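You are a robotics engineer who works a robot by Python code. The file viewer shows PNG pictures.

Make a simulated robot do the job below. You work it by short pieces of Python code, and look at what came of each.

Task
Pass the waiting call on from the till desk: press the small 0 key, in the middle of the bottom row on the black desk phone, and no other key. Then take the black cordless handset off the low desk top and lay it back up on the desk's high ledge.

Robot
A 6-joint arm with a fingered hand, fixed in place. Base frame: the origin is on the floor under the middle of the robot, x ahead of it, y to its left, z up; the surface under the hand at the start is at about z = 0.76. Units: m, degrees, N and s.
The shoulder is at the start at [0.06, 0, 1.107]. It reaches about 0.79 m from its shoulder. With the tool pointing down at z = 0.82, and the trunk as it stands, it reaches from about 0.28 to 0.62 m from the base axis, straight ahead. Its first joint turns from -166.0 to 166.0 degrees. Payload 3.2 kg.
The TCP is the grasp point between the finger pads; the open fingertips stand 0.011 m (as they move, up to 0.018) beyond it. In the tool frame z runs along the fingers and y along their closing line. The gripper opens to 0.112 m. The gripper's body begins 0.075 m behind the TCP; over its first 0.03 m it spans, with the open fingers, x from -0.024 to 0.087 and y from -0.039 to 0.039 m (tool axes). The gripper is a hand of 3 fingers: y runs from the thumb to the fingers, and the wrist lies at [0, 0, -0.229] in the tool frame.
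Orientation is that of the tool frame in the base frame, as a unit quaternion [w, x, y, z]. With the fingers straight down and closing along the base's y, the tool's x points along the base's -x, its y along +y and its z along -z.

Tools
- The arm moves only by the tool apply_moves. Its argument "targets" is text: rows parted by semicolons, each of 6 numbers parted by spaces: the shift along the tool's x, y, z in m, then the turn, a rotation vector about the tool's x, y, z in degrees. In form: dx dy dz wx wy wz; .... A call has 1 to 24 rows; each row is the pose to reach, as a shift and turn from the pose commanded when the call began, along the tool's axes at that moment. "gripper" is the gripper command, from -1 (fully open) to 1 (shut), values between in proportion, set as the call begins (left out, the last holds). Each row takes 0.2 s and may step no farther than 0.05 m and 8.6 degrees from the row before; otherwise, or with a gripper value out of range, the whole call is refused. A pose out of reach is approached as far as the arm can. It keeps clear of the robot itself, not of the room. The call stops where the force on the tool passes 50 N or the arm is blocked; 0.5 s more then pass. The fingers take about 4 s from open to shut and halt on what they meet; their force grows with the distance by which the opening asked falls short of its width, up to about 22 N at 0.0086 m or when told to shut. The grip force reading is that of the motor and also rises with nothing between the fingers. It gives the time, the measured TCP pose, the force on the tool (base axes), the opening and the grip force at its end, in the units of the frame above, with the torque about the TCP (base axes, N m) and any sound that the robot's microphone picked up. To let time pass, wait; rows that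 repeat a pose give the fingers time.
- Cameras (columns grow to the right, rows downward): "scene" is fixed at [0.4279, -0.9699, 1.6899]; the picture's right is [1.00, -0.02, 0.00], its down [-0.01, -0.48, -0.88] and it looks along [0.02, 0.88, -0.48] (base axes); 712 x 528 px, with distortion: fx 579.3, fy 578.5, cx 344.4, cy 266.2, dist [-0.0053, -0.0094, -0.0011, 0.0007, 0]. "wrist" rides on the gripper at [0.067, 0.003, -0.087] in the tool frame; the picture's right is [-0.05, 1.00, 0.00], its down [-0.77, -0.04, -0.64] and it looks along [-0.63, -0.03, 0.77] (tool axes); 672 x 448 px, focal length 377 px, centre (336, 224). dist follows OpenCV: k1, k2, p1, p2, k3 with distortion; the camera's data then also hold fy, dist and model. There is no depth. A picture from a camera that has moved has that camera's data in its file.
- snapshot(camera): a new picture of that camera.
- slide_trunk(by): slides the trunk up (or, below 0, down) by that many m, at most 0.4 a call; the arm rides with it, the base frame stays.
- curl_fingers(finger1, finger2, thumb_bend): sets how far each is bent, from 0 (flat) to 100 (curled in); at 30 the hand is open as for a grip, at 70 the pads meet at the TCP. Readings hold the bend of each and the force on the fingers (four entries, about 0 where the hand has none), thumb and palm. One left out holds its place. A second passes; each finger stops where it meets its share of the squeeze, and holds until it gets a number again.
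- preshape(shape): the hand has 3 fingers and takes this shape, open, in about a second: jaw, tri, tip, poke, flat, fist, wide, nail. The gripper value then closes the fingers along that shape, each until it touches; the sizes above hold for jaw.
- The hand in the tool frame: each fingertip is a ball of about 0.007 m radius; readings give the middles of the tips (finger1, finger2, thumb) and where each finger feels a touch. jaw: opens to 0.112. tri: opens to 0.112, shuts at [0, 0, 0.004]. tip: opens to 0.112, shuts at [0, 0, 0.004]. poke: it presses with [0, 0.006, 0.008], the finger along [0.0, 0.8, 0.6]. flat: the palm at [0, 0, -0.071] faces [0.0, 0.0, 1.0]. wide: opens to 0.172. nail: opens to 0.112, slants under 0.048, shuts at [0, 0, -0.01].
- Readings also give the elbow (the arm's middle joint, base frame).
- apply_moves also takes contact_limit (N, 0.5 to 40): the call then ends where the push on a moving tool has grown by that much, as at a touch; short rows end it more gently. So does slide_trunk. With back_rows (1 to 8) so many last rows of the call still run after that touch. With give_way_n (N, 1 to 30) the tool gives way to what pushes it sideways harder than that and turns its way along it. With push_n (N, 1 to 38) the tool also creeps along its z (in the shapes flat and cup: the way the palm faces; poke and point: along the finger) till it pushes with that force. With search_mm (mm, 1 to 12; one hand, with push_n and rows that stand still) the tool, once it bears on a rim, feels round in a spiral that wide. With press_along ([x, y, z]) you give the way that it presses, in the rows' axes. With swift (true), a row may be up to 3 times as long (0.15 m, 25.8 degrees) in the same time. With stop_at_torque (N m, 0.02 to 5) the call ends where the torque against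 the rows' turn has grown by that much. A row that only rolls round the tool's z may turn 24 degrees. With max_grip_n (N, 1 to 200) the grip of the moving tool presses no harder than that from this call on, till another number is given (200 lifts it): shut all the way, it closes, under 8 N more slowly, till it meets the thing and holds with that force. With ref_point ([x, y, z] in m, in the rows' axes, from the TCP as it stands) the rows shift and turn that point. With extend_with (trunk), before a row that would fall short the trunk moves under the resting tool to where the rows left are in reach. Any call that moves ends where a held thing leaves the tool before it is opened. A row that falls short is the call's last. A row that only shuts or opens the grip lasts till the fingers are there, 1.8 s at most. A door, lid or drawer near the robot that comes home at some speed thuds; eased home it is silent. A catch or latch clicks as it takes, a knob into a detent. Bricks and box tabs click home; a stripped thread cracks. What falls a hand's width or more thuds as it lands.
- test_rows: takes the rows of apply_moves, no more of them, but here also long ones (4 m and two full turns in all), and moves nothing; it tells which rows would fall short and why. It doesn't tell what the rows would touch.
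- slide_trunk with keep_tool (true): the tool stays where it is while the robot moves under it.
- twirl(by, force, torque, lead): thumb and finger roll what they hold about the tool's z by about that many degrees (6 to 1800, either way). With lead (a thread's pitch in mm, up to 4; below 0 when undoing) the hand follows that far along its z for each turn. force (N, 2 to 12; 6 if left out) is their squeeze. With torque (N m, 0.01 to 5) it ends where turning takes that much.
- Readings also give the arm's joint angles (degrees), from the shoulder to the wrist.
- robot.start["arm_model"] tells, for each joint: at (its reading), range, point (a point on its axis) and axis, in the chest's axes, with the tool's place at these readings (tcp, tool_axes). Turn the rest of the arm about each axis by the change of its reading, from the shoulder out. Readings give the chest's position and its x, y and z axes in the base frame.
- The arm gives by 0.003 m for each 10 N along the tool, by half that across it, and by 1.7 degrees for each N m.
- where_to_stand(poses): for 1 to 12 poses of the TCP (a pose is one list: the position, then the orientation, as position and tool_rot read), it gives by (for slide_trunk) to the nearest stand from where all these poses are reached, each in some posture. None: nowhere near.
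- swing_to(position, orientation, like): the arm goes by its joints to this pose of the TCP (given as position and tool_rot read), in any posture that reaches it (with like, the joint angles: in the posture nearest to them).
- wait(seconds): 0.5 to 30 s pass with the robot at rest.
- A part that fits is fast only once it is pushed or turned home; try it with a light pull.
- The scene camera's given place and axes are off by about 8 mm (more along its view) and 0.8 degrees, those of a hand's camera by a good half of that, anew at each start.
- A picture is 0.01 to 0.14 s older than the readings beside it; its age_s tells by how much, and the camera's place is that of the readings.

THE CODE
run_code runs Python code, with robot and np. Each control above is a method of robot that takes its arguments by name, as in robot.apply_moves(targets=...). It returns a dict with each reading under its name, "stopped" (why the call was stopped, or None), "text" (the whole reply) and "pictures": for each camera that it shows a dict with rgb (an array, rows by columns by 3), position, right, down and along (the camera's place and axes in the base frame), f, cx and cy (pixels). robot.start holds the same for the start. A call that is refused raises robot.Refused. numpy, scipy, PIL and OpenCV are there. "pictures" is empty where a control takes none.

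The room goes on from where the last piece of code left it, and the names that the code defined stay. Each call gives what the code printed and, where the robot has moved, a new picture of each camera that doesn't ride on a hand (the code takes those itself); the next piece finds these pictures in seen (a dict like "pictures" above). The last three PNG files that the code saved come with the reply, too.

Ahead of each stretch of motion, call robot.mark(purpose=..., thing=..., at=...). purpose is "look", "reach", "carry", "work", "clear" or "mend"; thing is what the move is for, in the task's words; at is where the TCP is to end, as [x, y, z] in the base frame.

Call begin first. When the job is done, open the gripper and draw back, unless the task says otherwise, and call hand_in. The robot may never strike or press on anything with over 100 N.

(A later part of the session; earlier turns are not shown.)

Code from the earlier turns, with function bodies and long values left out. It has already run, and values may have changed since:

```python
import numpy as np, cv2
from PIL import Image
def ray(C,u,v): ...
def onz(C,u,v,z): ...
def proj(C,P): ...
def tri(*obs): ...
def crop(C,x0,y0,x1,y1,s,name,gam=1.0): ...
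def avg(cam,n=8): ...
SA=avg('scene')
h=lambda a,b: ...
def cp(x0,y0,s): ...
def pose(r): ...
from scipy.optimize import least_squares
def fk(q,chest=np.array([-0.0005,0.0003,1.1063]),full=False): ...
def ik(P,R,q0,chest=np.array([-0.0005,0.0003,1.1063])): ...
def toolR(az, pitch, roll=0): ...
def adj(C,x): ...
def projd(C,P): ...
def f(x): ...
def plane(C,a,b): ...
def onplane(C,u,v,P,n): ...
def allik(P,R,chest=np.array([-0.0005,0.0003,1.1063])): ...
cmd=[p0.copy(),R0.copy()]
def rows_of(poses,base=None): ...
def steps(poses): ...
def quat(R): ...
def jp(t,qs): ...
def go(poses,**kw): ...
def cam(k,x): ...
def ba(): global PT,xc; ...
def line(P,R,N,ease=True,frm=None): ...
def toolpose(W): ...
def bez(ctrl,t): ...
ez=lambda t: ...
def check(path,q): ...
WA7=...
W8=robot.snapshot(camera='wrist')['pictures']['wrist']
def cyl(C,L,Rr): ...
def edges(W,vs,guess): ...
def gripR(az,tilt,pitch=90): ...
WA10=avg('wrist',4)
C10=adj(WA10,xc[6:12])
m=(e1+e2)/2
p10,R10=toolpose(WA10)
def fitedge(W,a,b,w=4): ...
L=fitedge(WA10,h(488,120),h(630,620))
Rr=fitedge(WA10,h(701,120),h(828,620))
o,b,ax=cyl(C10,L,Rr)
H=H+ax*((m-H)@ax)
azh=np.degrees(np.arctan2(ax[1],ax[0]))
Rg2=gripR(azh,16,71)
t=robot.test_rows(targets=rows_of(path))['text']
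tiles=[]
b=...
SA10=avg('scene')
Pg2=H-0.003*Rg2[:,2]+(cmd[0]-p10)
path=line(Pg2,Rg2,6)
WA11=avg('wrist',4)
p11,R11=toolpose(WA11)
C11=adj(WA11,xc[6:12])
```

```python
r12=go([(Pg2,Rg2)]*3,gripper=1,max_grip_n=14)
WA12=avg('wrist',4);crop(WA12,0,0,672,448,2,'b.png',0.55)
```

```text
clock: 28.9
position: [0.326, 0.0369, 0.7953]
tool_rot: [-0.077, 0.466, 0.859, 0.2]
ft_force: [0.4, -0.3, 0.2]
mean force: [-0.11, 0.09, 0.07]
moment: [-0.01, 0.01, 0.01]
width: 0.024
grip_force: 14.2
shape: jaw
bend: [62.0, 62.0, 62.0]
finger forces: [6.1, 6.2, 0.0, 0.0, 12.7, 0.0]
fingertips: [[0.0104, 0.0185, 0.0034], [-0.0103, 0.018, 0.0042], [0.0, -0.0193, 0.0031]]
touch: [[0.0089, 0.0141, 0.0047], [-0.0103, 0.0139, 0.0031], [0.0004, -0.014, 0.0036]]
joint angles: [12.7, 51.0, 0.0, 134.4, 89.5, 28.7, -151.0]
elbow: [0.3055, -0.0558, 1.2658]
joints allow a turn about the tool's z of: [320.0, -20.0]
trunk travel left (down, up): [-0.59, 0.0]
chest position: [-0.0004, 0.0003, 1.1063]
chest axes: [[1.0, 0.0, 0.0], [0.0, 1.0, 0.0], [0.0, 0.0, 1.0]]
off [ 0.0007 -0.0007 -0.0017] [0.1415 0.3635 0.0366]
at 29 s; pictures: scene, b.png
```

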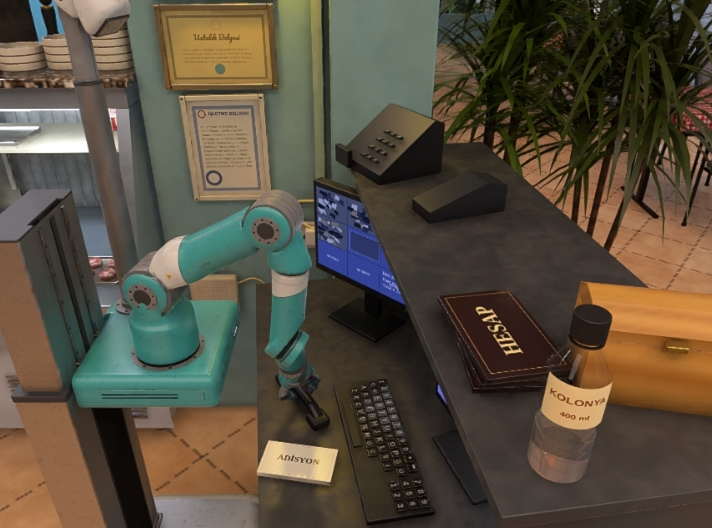

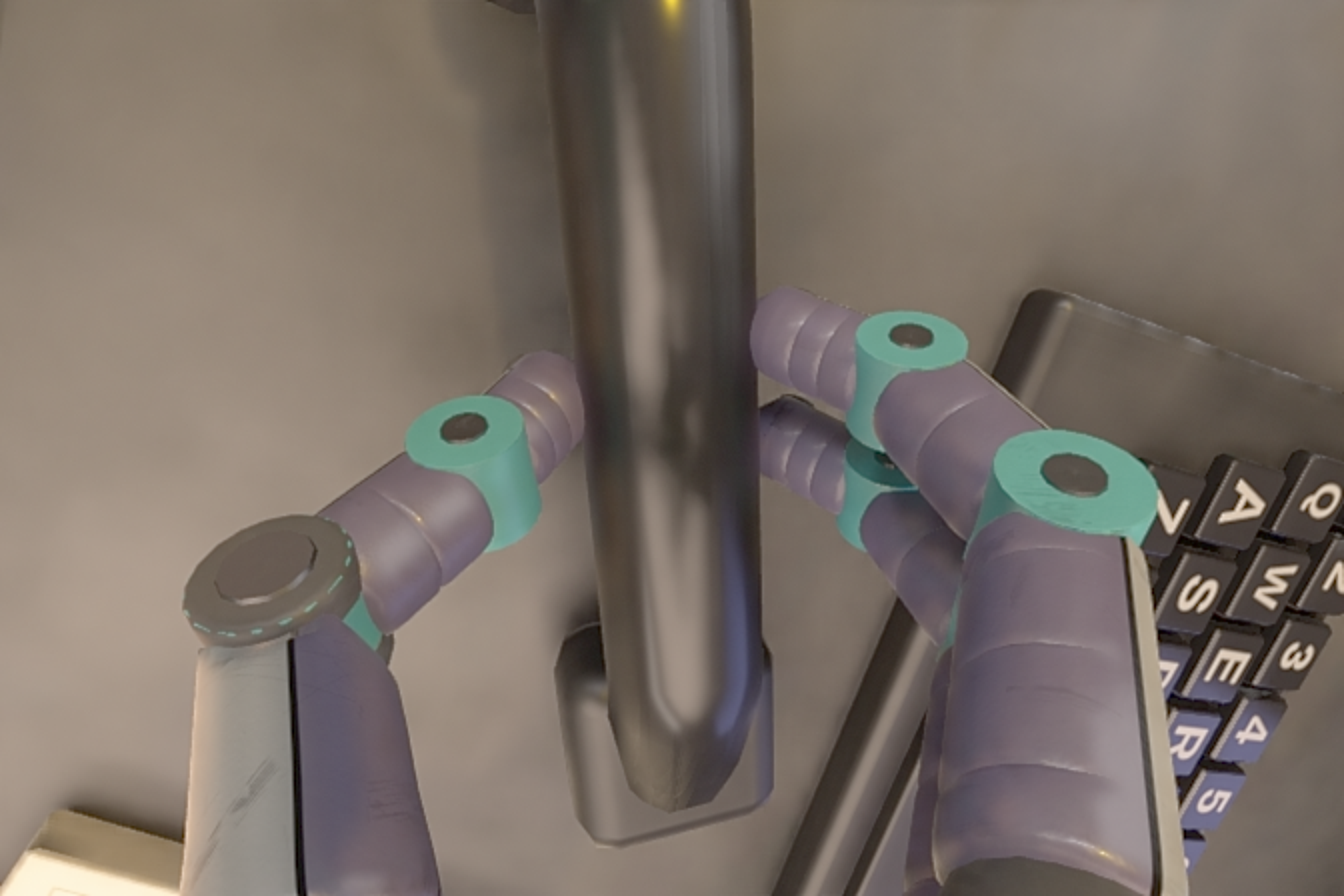

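```python
Pl=Pg2+[0.004,0,0.06]
def carry(Pl,Pend,N=22):
    out=[];ctrl=[Pl,[0.345,0.03,1.1],[0.30,0.01,1.32],[0.46,-0.01,1.29],Pend]
    tt=np.linspace(0,1,300);pp=np.array([bez(ctrl,t) for t in tt]);s=np.r_[0,np.cumsum(np.linalg.norm(np.diff(pp,axis=0),axis=1))];s/=s[-1]
    for u in np.linspace(0,1,N+1)[1:]:
        e=.35*u+.65*(3*u*u-2*u**3)
        out.append((bez(ctrl,np.interp(e,s,tt)),gripR(azh+(58-azh)*e**1.4,16+6*e,71-e)))
    return out
Pend=np.array([0.598,-0.025,1.243]);cpth=carry(Pl,Pend)
q=r12['joint angles'];ah=np.array([np.cos(np.radians(azh)),np.sin(np.radians(azh)),0]);lh=np.cross([0,0,1],ah)
corn=np.array([Rg2.T@(ah*a*0.1+lh*b*0.023+[0,0,z]) for a in(-1,1) for b in(-1,1) for z in(-0.036,0.0)]+[[0,0.065,-0.04],[0.087,0,-0.087],[0,0.05,-0.2]])
en=np.array([np.cos(np.radians(7)),np.sin(np.radians(7)),0]);e0=np.array([0.498,0,1.18])
for P,R in cpth+[(np.array([0.602,-0.025,1.216]),gripR(58,17.5,71))]:
    q,e=ik(P,R,q);X=P+corn@R.T;dx=(X-e0)@en;print(q.round(0),round(e,1),P.round(3),'edge %.3f..%.3f'%(dx[:8].min(),dx.max()),'low %.3f'%(X[:,2].min()-1.18))
lift=line(Pl,Rg2,4)
print(robot.test_rows(targets=rows_of([lift[-1]]+cpth+[(np.array([0.602,-0.025,1.216]),gripR(58,17.5,71))]))['text'])
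robot.mark(purpose='carry',thing='black cordless handset',at=[0.602,-0.025,1.216])
r13=go(lift)
W13=robot.snapshot(camera='wrist')['pictures']['wrist'];crop(W13,0,0,672,448,2,'b.png',0.55)
```

```text
[  13.   34.    0.  138.   63.   30. -122.] 0.0 [0.33  0.037 0.869] edge -0.223..-0.102 low -0.347
[  13.   31.    0.  139.   57.   32. -116.] 0.0 [0.331 0.037 0.886] edge -0.221..-0.102 low -0.330
[  13.   26.    0.  139.   50.   34. -109.] 0.0 [0.332 0.036 0.907] edge -0.219..-0.102 low -0.309
[  13.   21.    0.  139.   43.   38. -101.] 0.0 [0.332 0.035 0.932] edge -0.216..-0.103 low -0.285
[ 14.  15.   0. 138.  36.  42. -94.] 0.0 [0.333 0.034 0.959] edge -0.213..-0.106 low -0.257
[ 14.   9.   0. 137.  29.  47. -86.] 0.0 [0.334 0.032 0.99 ] edge -0.209..-0.107 low -0.227
[ 15.   3.   0. 135.  23.  53. -80.] 0.0 [0.335 0.03  1.023] edge -0.205..-0.106 low -0.194
[ 15.  -2.   0. 132.  18.  60. -74.] 0.0 [0.336 0.028 1.057] edge -0.199..-0.106 low -0.160
[ 16.  -7.   0. 128.  13.  67. -68.] 0.0 [0.338 0.025 1.093] edge -0.191..-0.105 low -0.124
[ 16. -10.   0. 122.   8.  74. -63.] 0.0 [0.342 0.022 1.13 ] edge -0.182..-0.102 low -0.088
[ 16. -11.   0. 116.   4.  81. -58.] 0.0 [0.349 0.018 1.166] edge -0.169..-0.097 low -0.052
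[ 16. -11.   0. 108.   1.  86. -53.] 0.0 [0.36  0.013 1.202] edge -0.165..-0.088 low -0.017
[ 15.  -8.   0.  99.  -3.  91. -47.] 0.0 [0.378 0.008 1.233] edge -0.155..-0.072 low 0.015
[ 14.  -4.   0.  89.  -5.  94. -42.] 0.0 [0.405 0.002 1.256] edge -0.136..-0.045 low 0.038
[ 13.   2.   0.  80.  -7.  95. -36.] 0.0 [ 0.437 -0.004  1.268] edge -0.112..-0.008 low 0.049
[ 12.   7.   0.  73.  -9.  94. -30.] 0.0 [ 0.469 -0.009  1.271] edge -0.087..0.030 low 0.052
[ 10.  13.   0.  67. -10.  93. -24.] 0.0 [ 0.499 -0.013  1.269] edge -0.063..0.066 low 0.049
[  9.  18.   0.  61. -12.  92. -19.] 0.0 [ 0.527 -0.017  1.264] edge -0.041..0.097 low 0.044
[  8.  22.   0.  55. -14.  92. -15.] 0.0 [ 0.55  -0.02   1.258] edge -0.022..0.125 low 0.038
[  8.  26.   0.  50. -16.  92. -11.] 0.0 [ 0.57  -0.022  1.252] edge -0.006..0.148 low 0.032
[  7.  30.   0.  44. -17.  93.  -8.] 0.0 [ 0.586 -0.024  1.247] edge 0.006..0.166 low 0.027
[  6.  33.   0.  40. -19.  94.  -6.] 0.0 [ 0.598 -0.025  1.243] edge 0.016..0.180 low 0.023
[  7.  38.   0.  36. -20.  99.  -7.] 0.0 [ 0.602 -0.025  1.216] edge 0.019..0.182 low -0.001
every row is in reach
fingertips at the last pose, as now bent (base frame): [[0.624, -0.025, 1.219], [0.615, -0.042, 1.213], [0.589, -0.015, 1.206]]
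clock: 30.2
position: [0.3316, 0.0372, 0.8558]
tool_rot: [-0.076, 0.466, 0.859, 0.2]
ft_force: [-0.1, 0.6, -1.0]
moment: [-0.03, 0.0, -0.02]
width: 0.024
grip_force: 14.1
shape: jaw
bend: [62.0, 62.0, 62.0]
finger forces: [6.1, 6.1, 0.0, 0.0, 12.6, 0.2]
fingertips: [[0.0104, 0.0185, 0.0034], [-0.0103, 0.018, 0.0042], [0.0, -0.0193, 0.0031]]
touch: [[0.0092, 0.014, 0.0054], [-0.0105, 0.0139, 0.003], [-0.0003, -0.0138, 0.0042]]
joint angles: [12.4, 37.3, 0.0, 137.1, 66.1, 29.7, -125.5]
elbow: [0.262, -0.044, 1.3242]
joints allow a turn about the tool's z of: [300.0, -40.0]
trunk travel left (down, up): [-0.59, 0.0]
chest position: [-0.0003, 0.0003, 1.1063]
chest axes: [[1.0, 0.0, -0.0001], [0.0, 1.0, -0.0001], [0.0001, 0.0001, 1.0]]
off [ 0.0023 -0.0004 -0.0012] [0.0882 0.2651 0.0137]
at 30 s; pictures: scene, b.png
```

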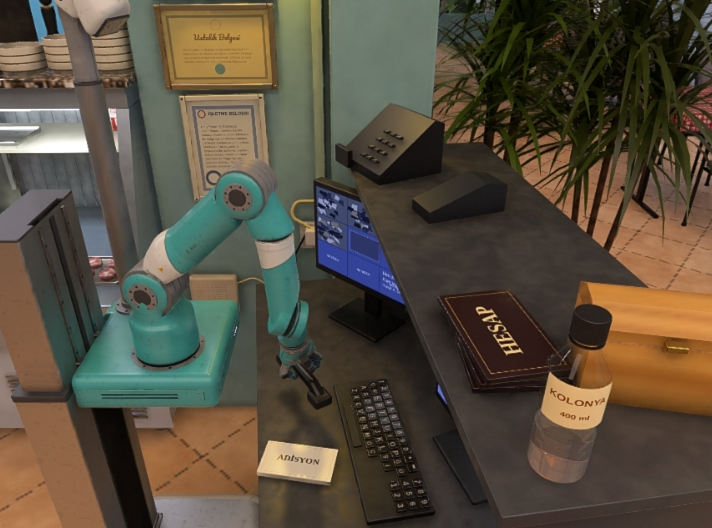

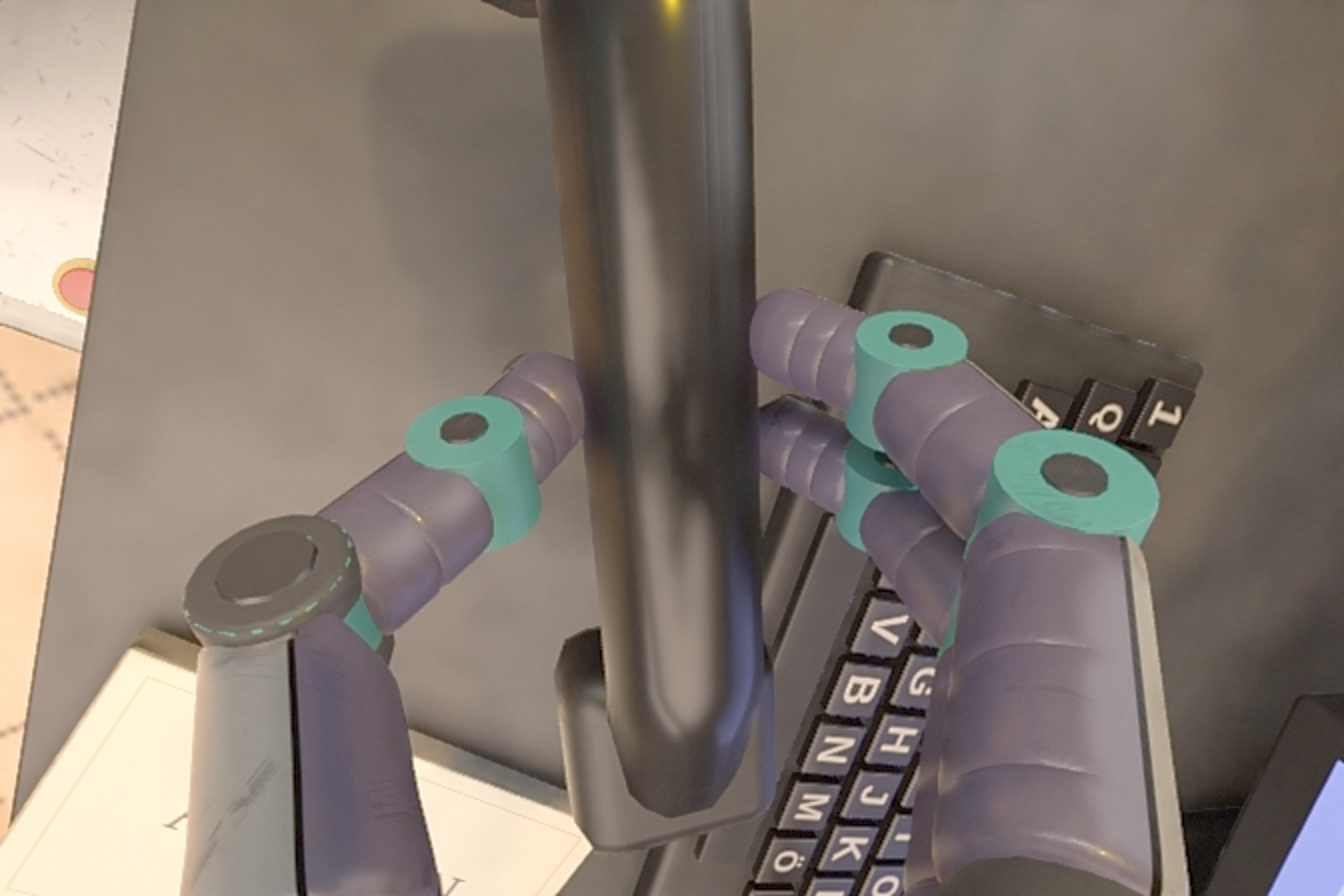

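```python
print(steps(cpth).max(0))
r14=go(cpth)
WA14=avg('wrist',4);crop(WA14,0,0,672,448,2,'b.png',0.55)
SA14=avg('scene',4);crop(SA14,370,170,530,310,7,'a.png',0.55);print(toolpose(WA14)[0])
```

```text
[0.0374 4.248 ]
clock: 34.9
position: [0.6004, -0.0268, 1.2429]
tool_rot: [0.08, 0.829, 0.5, 0.239]
ft_force: [-0.8, 0.5, -2.6]
moment: [-0.02, 0.01, 0.02]
width: 0.024
grip_force: 13.8
shape: jaw
bend: [62.0, 62.0, 62.0]
finger forces: [5.9, 6.1, 0.1, 0.0, 12.6, 0.0]
fingertips: [[0.0104, 0.0185, 0.0034], [-0.0103, 0.018, 0.0042], [0.0, -0.0193, 0.0031]]
touch: [[0.008, 0.0142, 0.0054], [-0.0088, 0.0138, 0.0023], [0.0003, -0.0141, 0.0038]]
joint angles: [6.6, 34.1, 0.0, 38.8, -19.2, 94.9, -6.8]
elbow: [0.2549, -0.0191, 1.3323]
joints allow a turn about the tool's z of: [170.0, -160.0]
trunk travel left (down, up): [-0.59, 0.0]
chest position: [0.0, 0.0002, 1.1063]
chest axes: [[1.0, 0.0, -0.0004], [0.0, 1.0, 0.0], [0.0004, 0.0, 1.0]]
off [ 0.0024 -0.0018 -0.0001] [0.0261 0.22   0.2844]
[ 0.5996 -0.0259  1.2417]
at 35 s; pictures: scene, b.png, a.png
```

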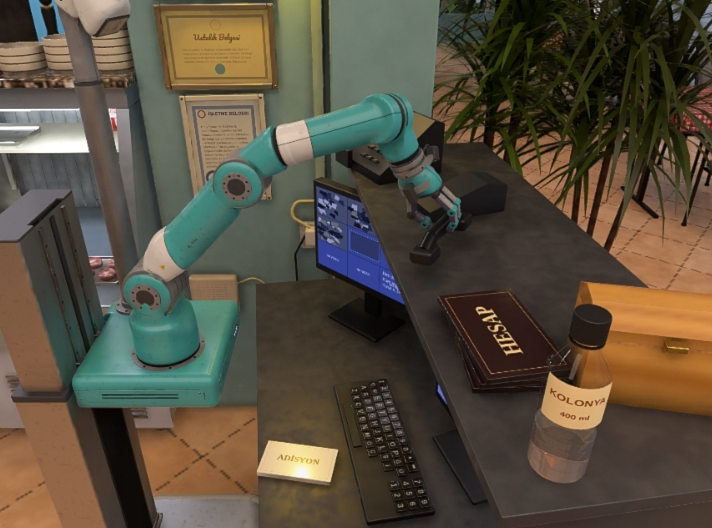

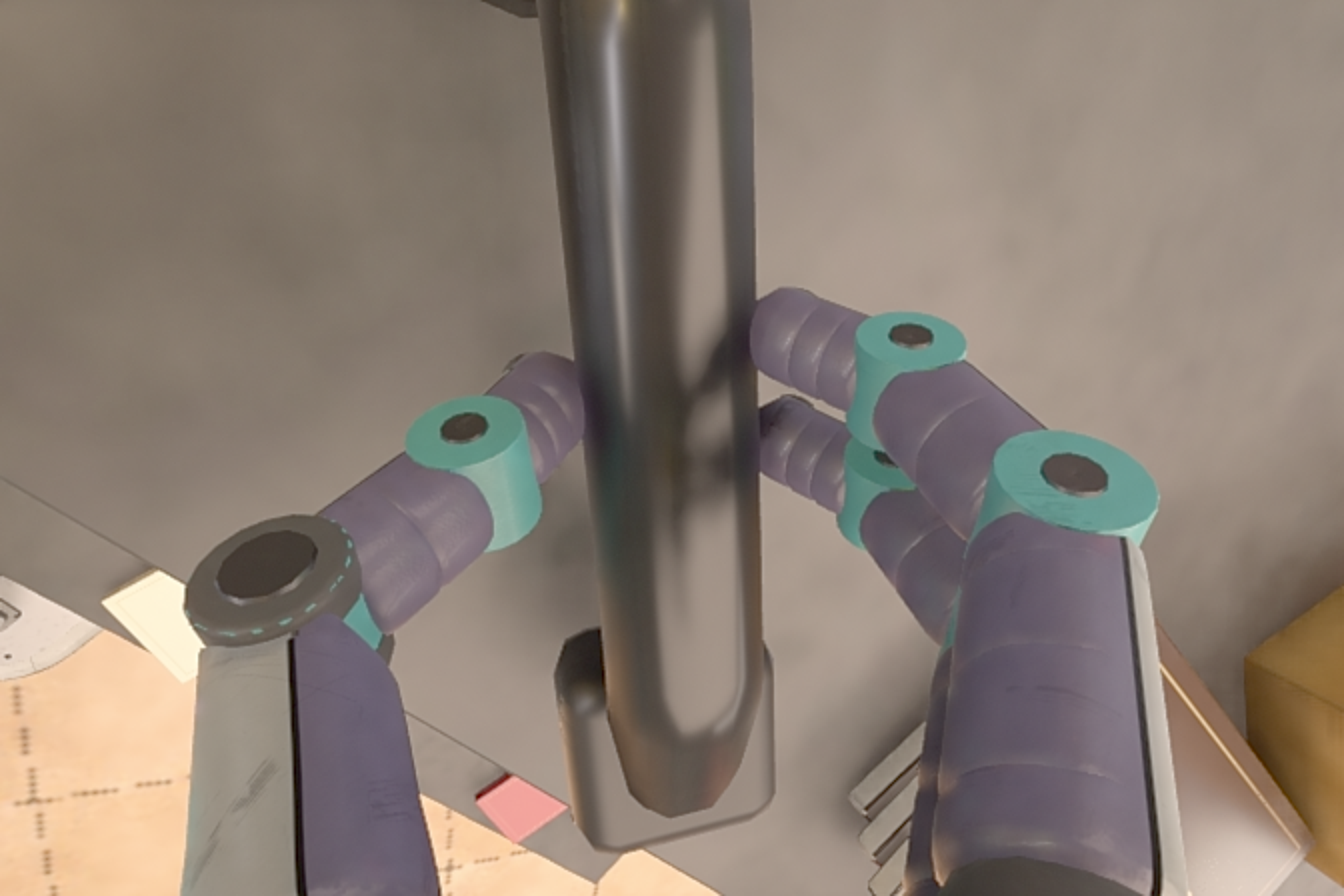

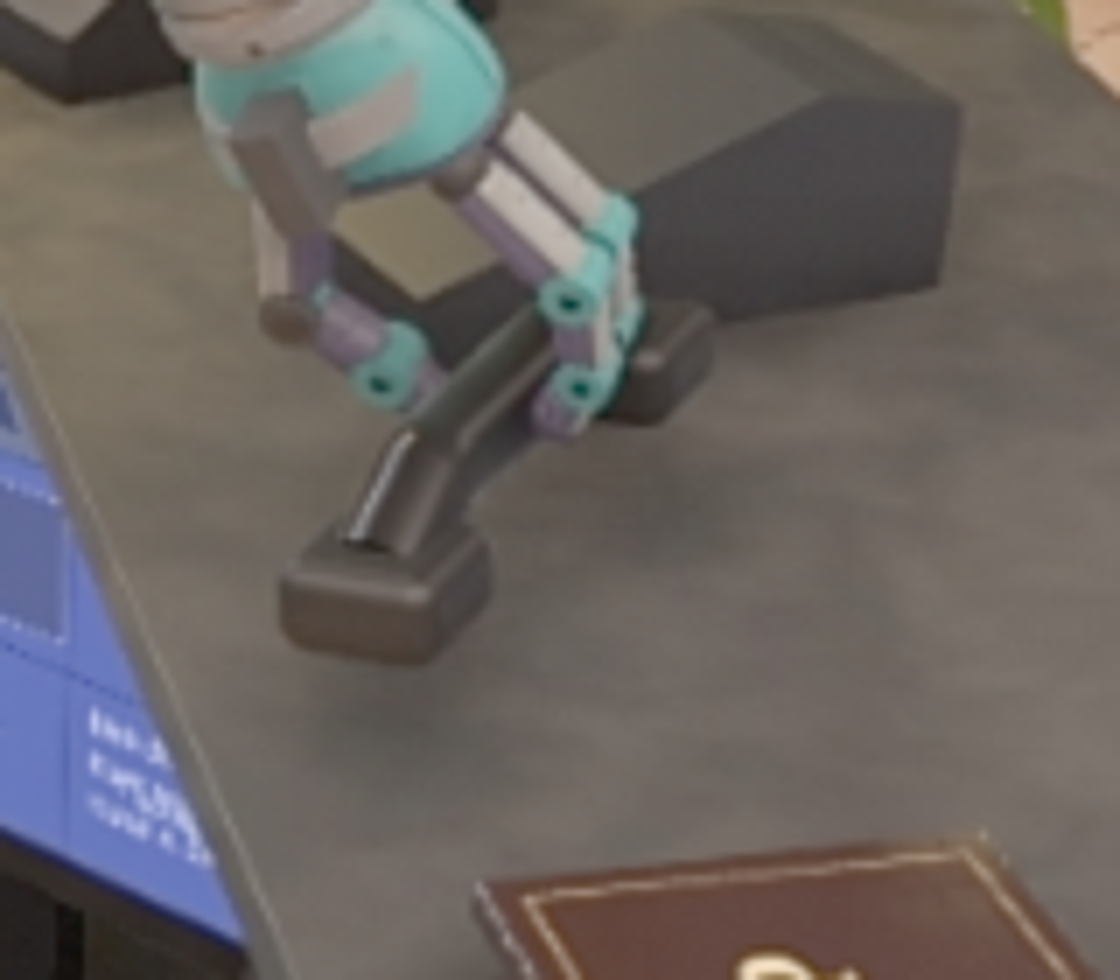

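```python
C14=adj(WA14,xc[6:12]);print('edge',onz(C14,*h(2,479),1.18),onz(C14,*h(720,893),1.18))
Rf=gripR(58,17,71);Pf=np.array([0.602,-0.025,1.222])
path=line(Pf,Rf,5,ease=False)+[(Pf-[0,0,d/1000],Rf) for d in np.arange(1.5,15.1,1.5)]
t=robot.test_rows(targets=rows_of(path))['text'];print(t);assert t.startswith('every')
r15=go(path,contact_limit=3)
W15=robot.snapshot(camera='wrist')['pictures']['wrist'];crop(W15,0,0,672,448,2,'b.png',0.55)
SA15=avg('scene',4);crop(SA15,370,170,530,310,7,'a.png',0.55);print(toolpose(W15)[0])
```

```text
edge [0.5027 0.0193 1.18  ] [ 0.532  -0.1939  1.18  ]
every row is in reach
fingertips at the last pose, as now bent (base frame): [[0.624, -0.025, 1.21], [0.615, -0.042, 1.204], [0.589, -0.015, 1.197]]
clock: 37.7
position: [0.6031, -0.0239, 1.2164]
tool_rot: [0.048, 0.842, 0.494, 0.214]
ft_force: [0.5, -0.7, -0.4]
moment: [0.02, -0.01, 0.01]
width: 0.0236
grip_force: 14.3
shape: jaw
bend: [62.0, 62.0, 62.0]
finger forces: [6.4, 6.6, 0.0, 0.1, 12.9, 0.0]
fingertips: [[0.0104, 0.0185, 0.0034], [-0.0095, 0.0194, 0.004], [0.0, -0.0179, 0.0031]]
touch: [[0.0088, 0.0137, 0.0052], [-0.0098, 0.0154, 0.0042], [0.0003, -0.0132, 0.0032]]
joint angles: [6.9, 39.3, 0.0, 33.9, -20.8, 100.9, -7.9]
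elbow: [0.2703, -0.0257, 1.3153]
joints allow a turn about the tool's z of: [180.0, -160.0]
trunk travel left (down, up): [-0.59, 0.0]
chest position: [-0.0006, 0.0003, 1.1063]
chest axes: [[1.0, 0.0, 0.0002], [0.0, 1.0, -0.0001], [-0.0002, 0.0001, 1.0]]
stopped in row 11: the force on the tool changed by as much as was asked; the commanded pose now lies on the row's line, as far along as the tool got
off [0.0011 0.0011 0.0094] [ 0.0765 -0.0175 -0.05  ]
[ 0.6033 -0.0241  1.2159]
at 38 s; pictures: scene, b.png, a.png
```

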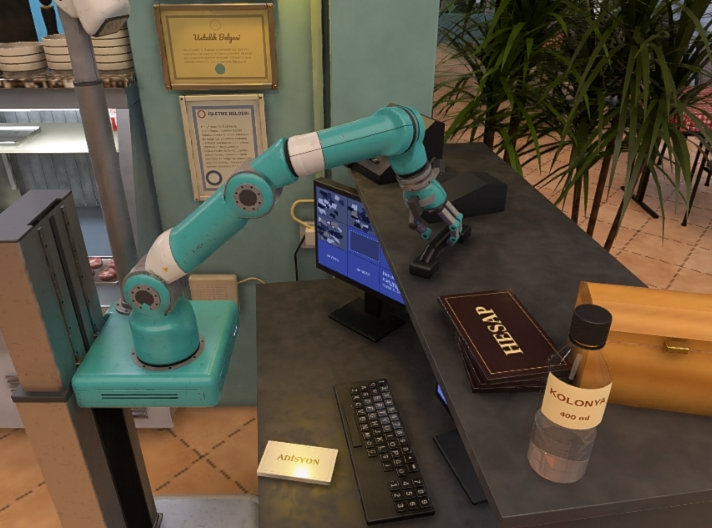

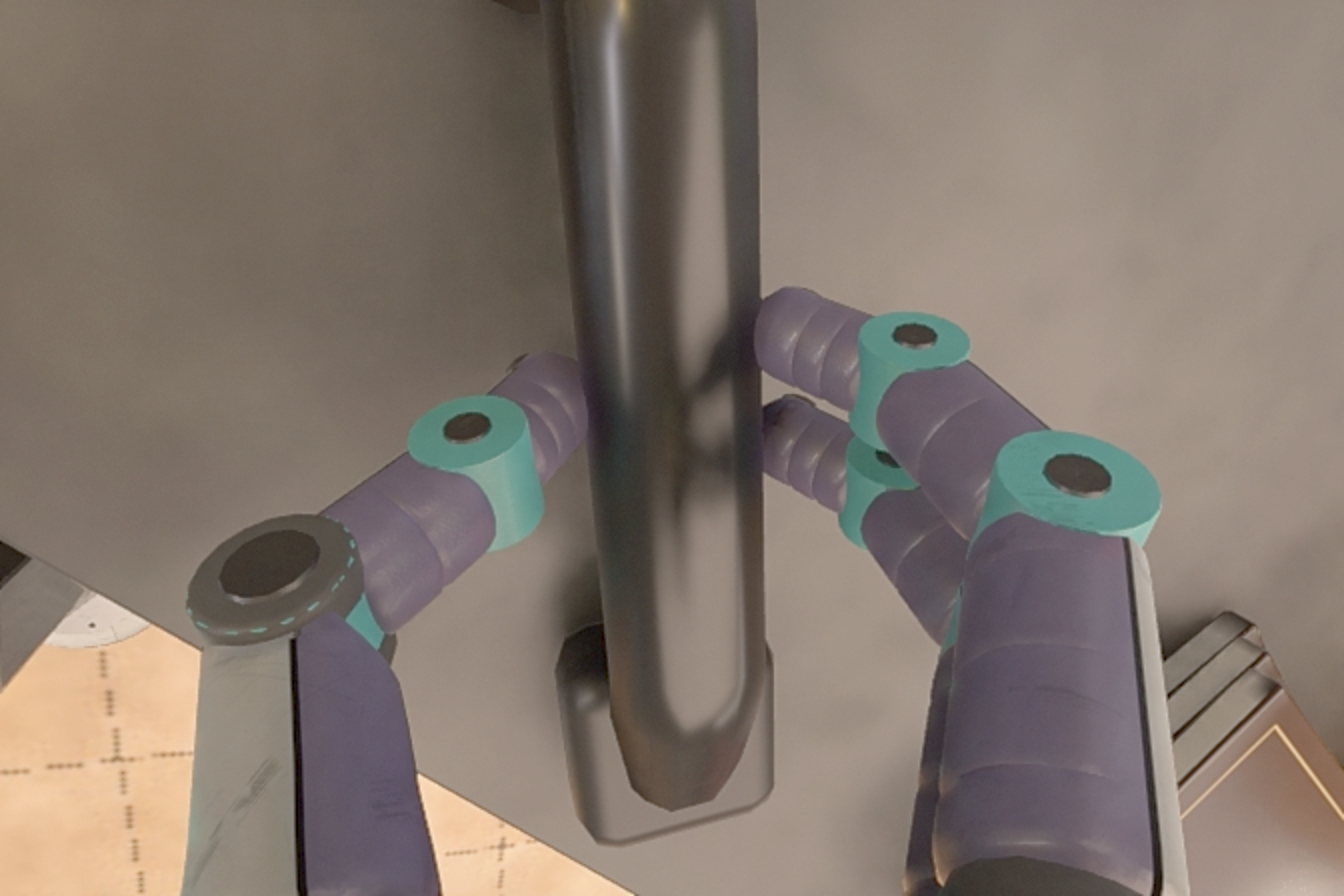

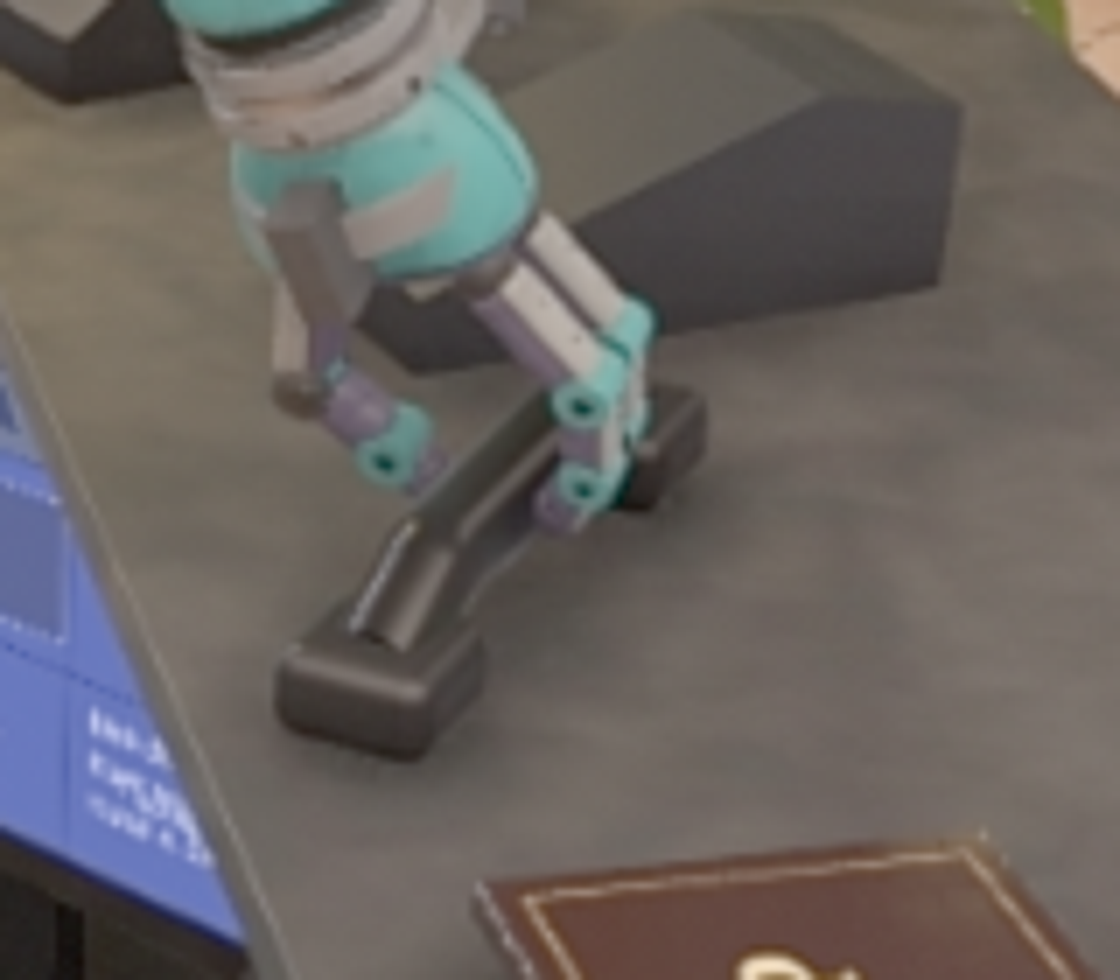

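```python
cmd[0]=np.array([0.602,-0.025,1.2164]);cmd[1]=Rf.copy();P0=cmd[0].copy()
Pe=np.array([0.46,-0.04,1.33])
path=[(bez([P0,P0-0.085*Rf[:,2],Pe],ez(t)),gripR(58-8*t*t,17+6*ez(t),71-6*ez(t))) for t in np.linspace(0,1,10)[1:]]
t=robot.test_rows(targets=rows_of(path))['text'];print(t);assert t.startswith('every')
robot.mark(purpose='clear',thing='black cordless handset',at=Pe.tolist())
r16=go([(P0,Rf)],gripper=-0.1)
assert r16['width']>0.05 and max(r16['finger forces'])<1
r17=go(path,gripper=-1)
W17=avg('wrist',3);crop(W17,0,0,672,448,2,'b.png',0.55)
SA17=avg('scene',6);crop(SA17,320,90,560,330,5,'a.png',0.55)
Image.fromarray(np.clip(np.abs(SA17['rgb']-SA['rgb'])*5,0,255).astype(np.uint8)).save('c.png')
```

```text
every row is in reach
fingertips at the last pose, as now bent (base frame): [[0.481, -0.042, 1.337], [0.473, -0.058, 1.329], [0.451, -0.029, 1.319]]
clock: 39.1
position: [0.6033, -0.0239, 1.2165]
tool_rot: [0.048, 0.842, 0.494, 0.213]
ft_force: [0.2, 0.1, 0.4]
mean force: [0.05, -0.07, -0.03]
moment: [0.02, 0.02, -0.04]
width: 0.0604
grip_force: 0.0
shape: jaw
bend: [48.0, 49.0, 49.0]
finger forces: [0.1, 0.0, 0.0, 0.1, 0.0, 0.0]
fingertips: [[0.0101, 0.0376, 0.0037], [-0.0102, 0.037, 0.004], [-0.0002, -0.0382, 0.0028]]
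joint angles: [6.8, 39.2, 0.0, 34.0, -20.9, 100.8, -7.9]
elbow: [0.2718, -0.0246, 1.3151]
joints allow a turn about the tool's z of: [180.0, -160.0]
trunk travel left (down, up): [-0.59, 0.0]
chest position: [-0.0004, 0.0003, 1.1063]
chest axes: [[1.0, 0.0, 0.0], [0.0, 1.0, -0.0001], [0.0, 0.0001, 1.0]]
off [0.0013 0.0011 0.0001] [ 0.0199  0.0788 -0.0555]
clock: 41.3
position: [0.4603, -0.0389, 1.3292]
tool_rot: [0.087, 0.849, 0.442, 0.276]
ft_force: [0.0, -0.4, 0.2]
moment: [0.03, 0.0, 0.0]
width: 0.1119
grip_force: 0.1
shape: jaw
bend: [30.0, 29.0, 22.0]
finger forces: [0.1, 0.0, 0.0, 0.0, 0.0, 0.1]
fingertips: [[0.0101, 0.062, 0.005], [-0.0104, 0.0629, 0.0052], [-0.0002, -0.0634, 0.0044]]
joint angles: [12.4, 2.8, 0.0, 67.7, -15.6, 93.6, -4.7]
elbow: [0.107, -0.012, 1.4023]
joints allow a turn about the tool's z of: [170.0, -160.0]
trunk travel left (down, up): [-0.59, 0.0]
chest position: [-0.0006, 0.0003, 1.1063]
chest axes: [[1.0, 0.0, 0.0002], [0.0, 1.0, -0.0001], [-0.0002, 0.0001, 1.0]]
off [ 0.0003  0.0011 -0.0008] [ 0.1014 -0.168  -0.1397]
at 41 s; pictures: scene, b.png, a.png, c.png
```

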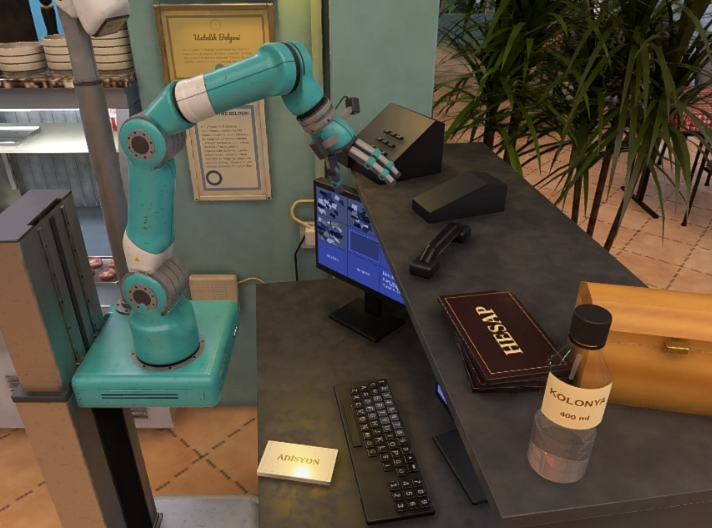

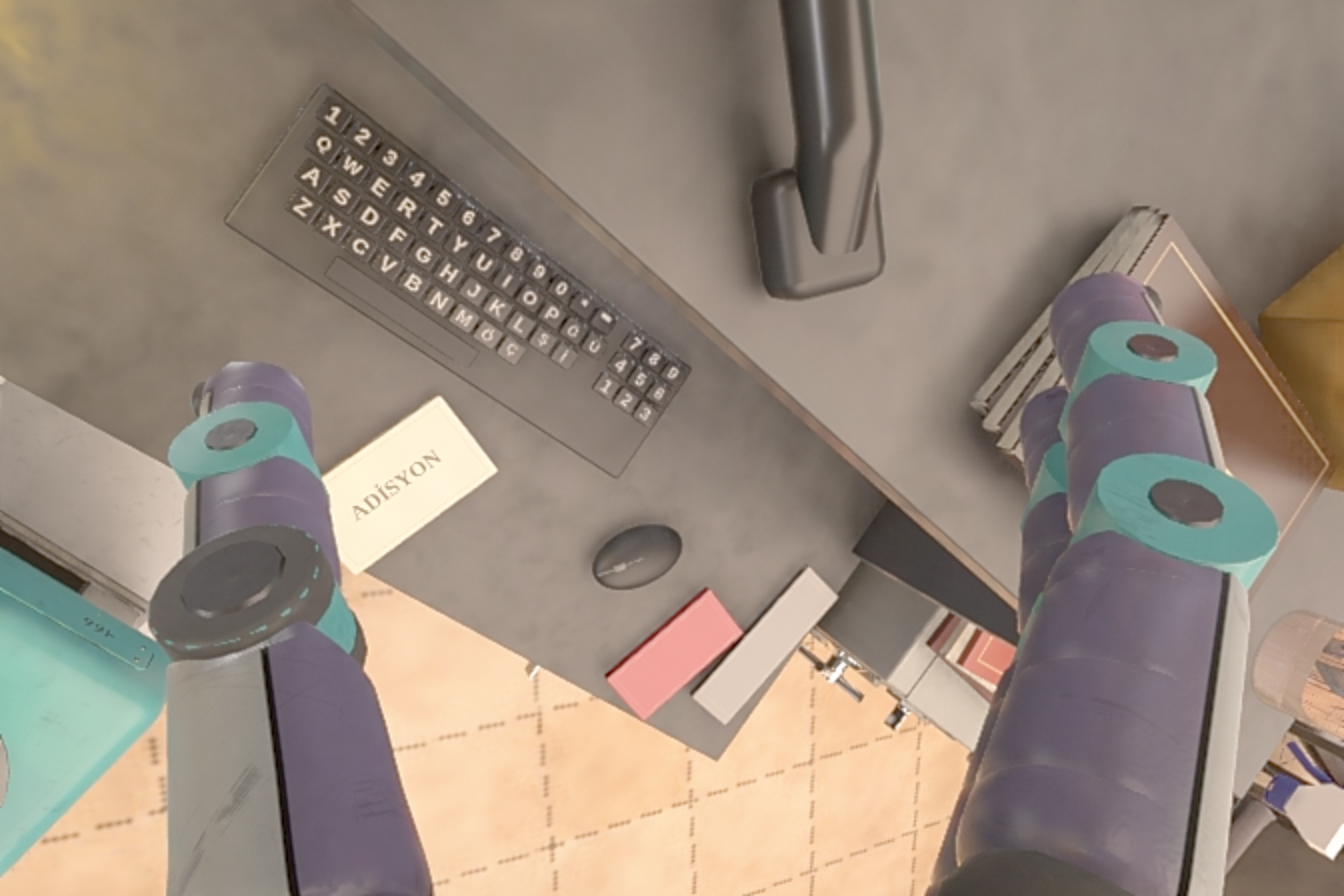

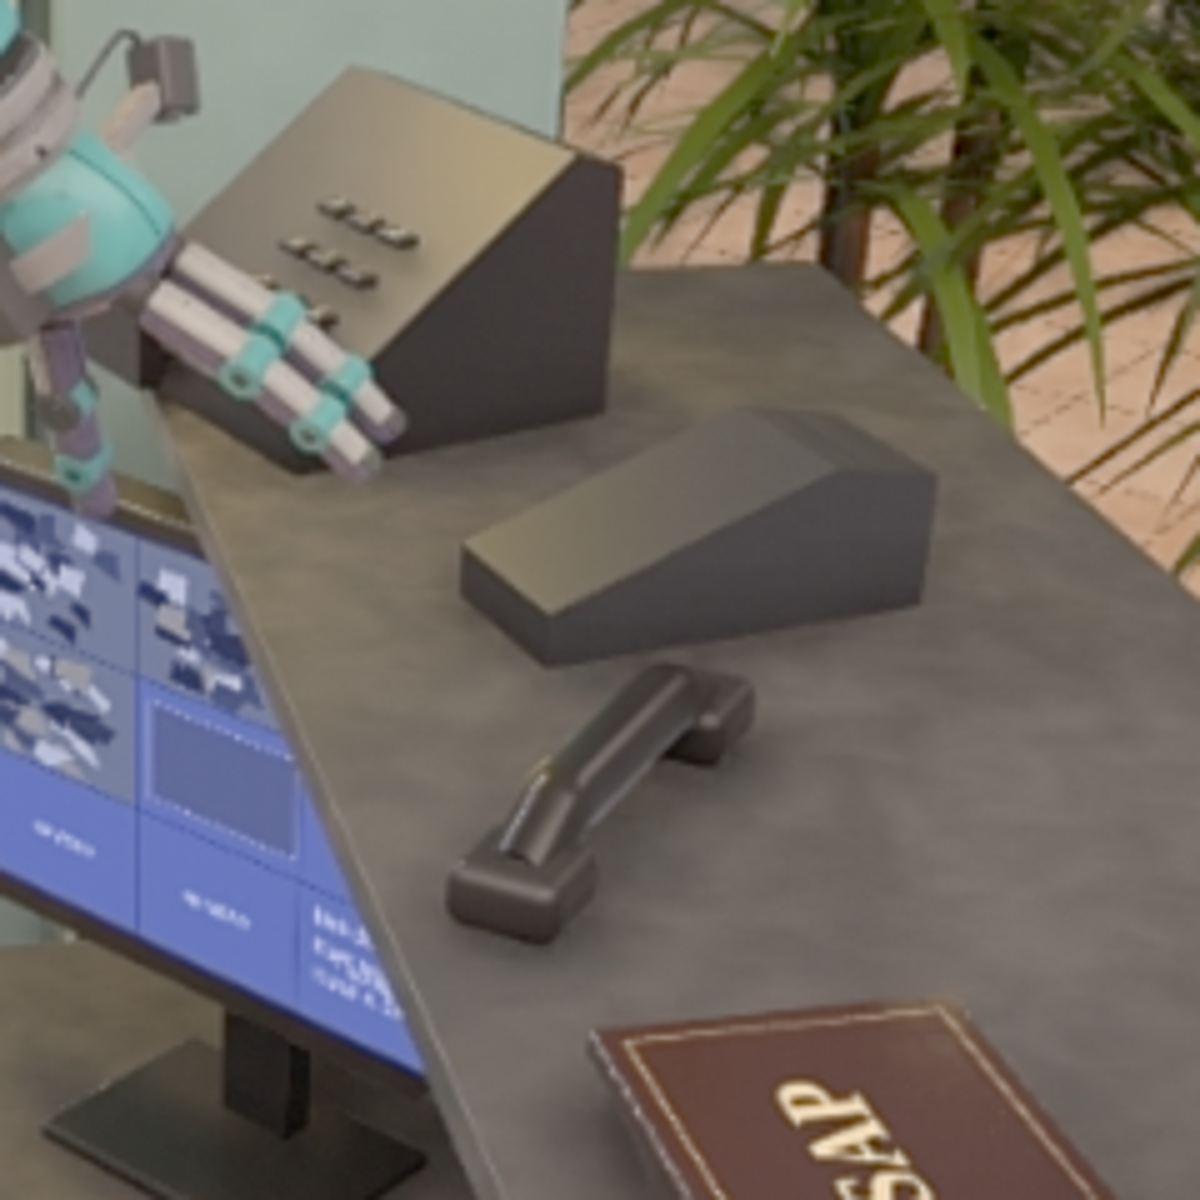

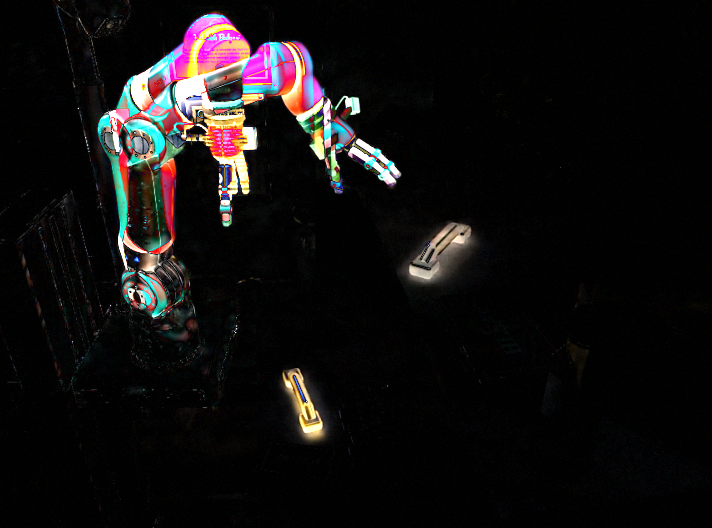

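Request:
hand_in()

```text
Handed in.
```

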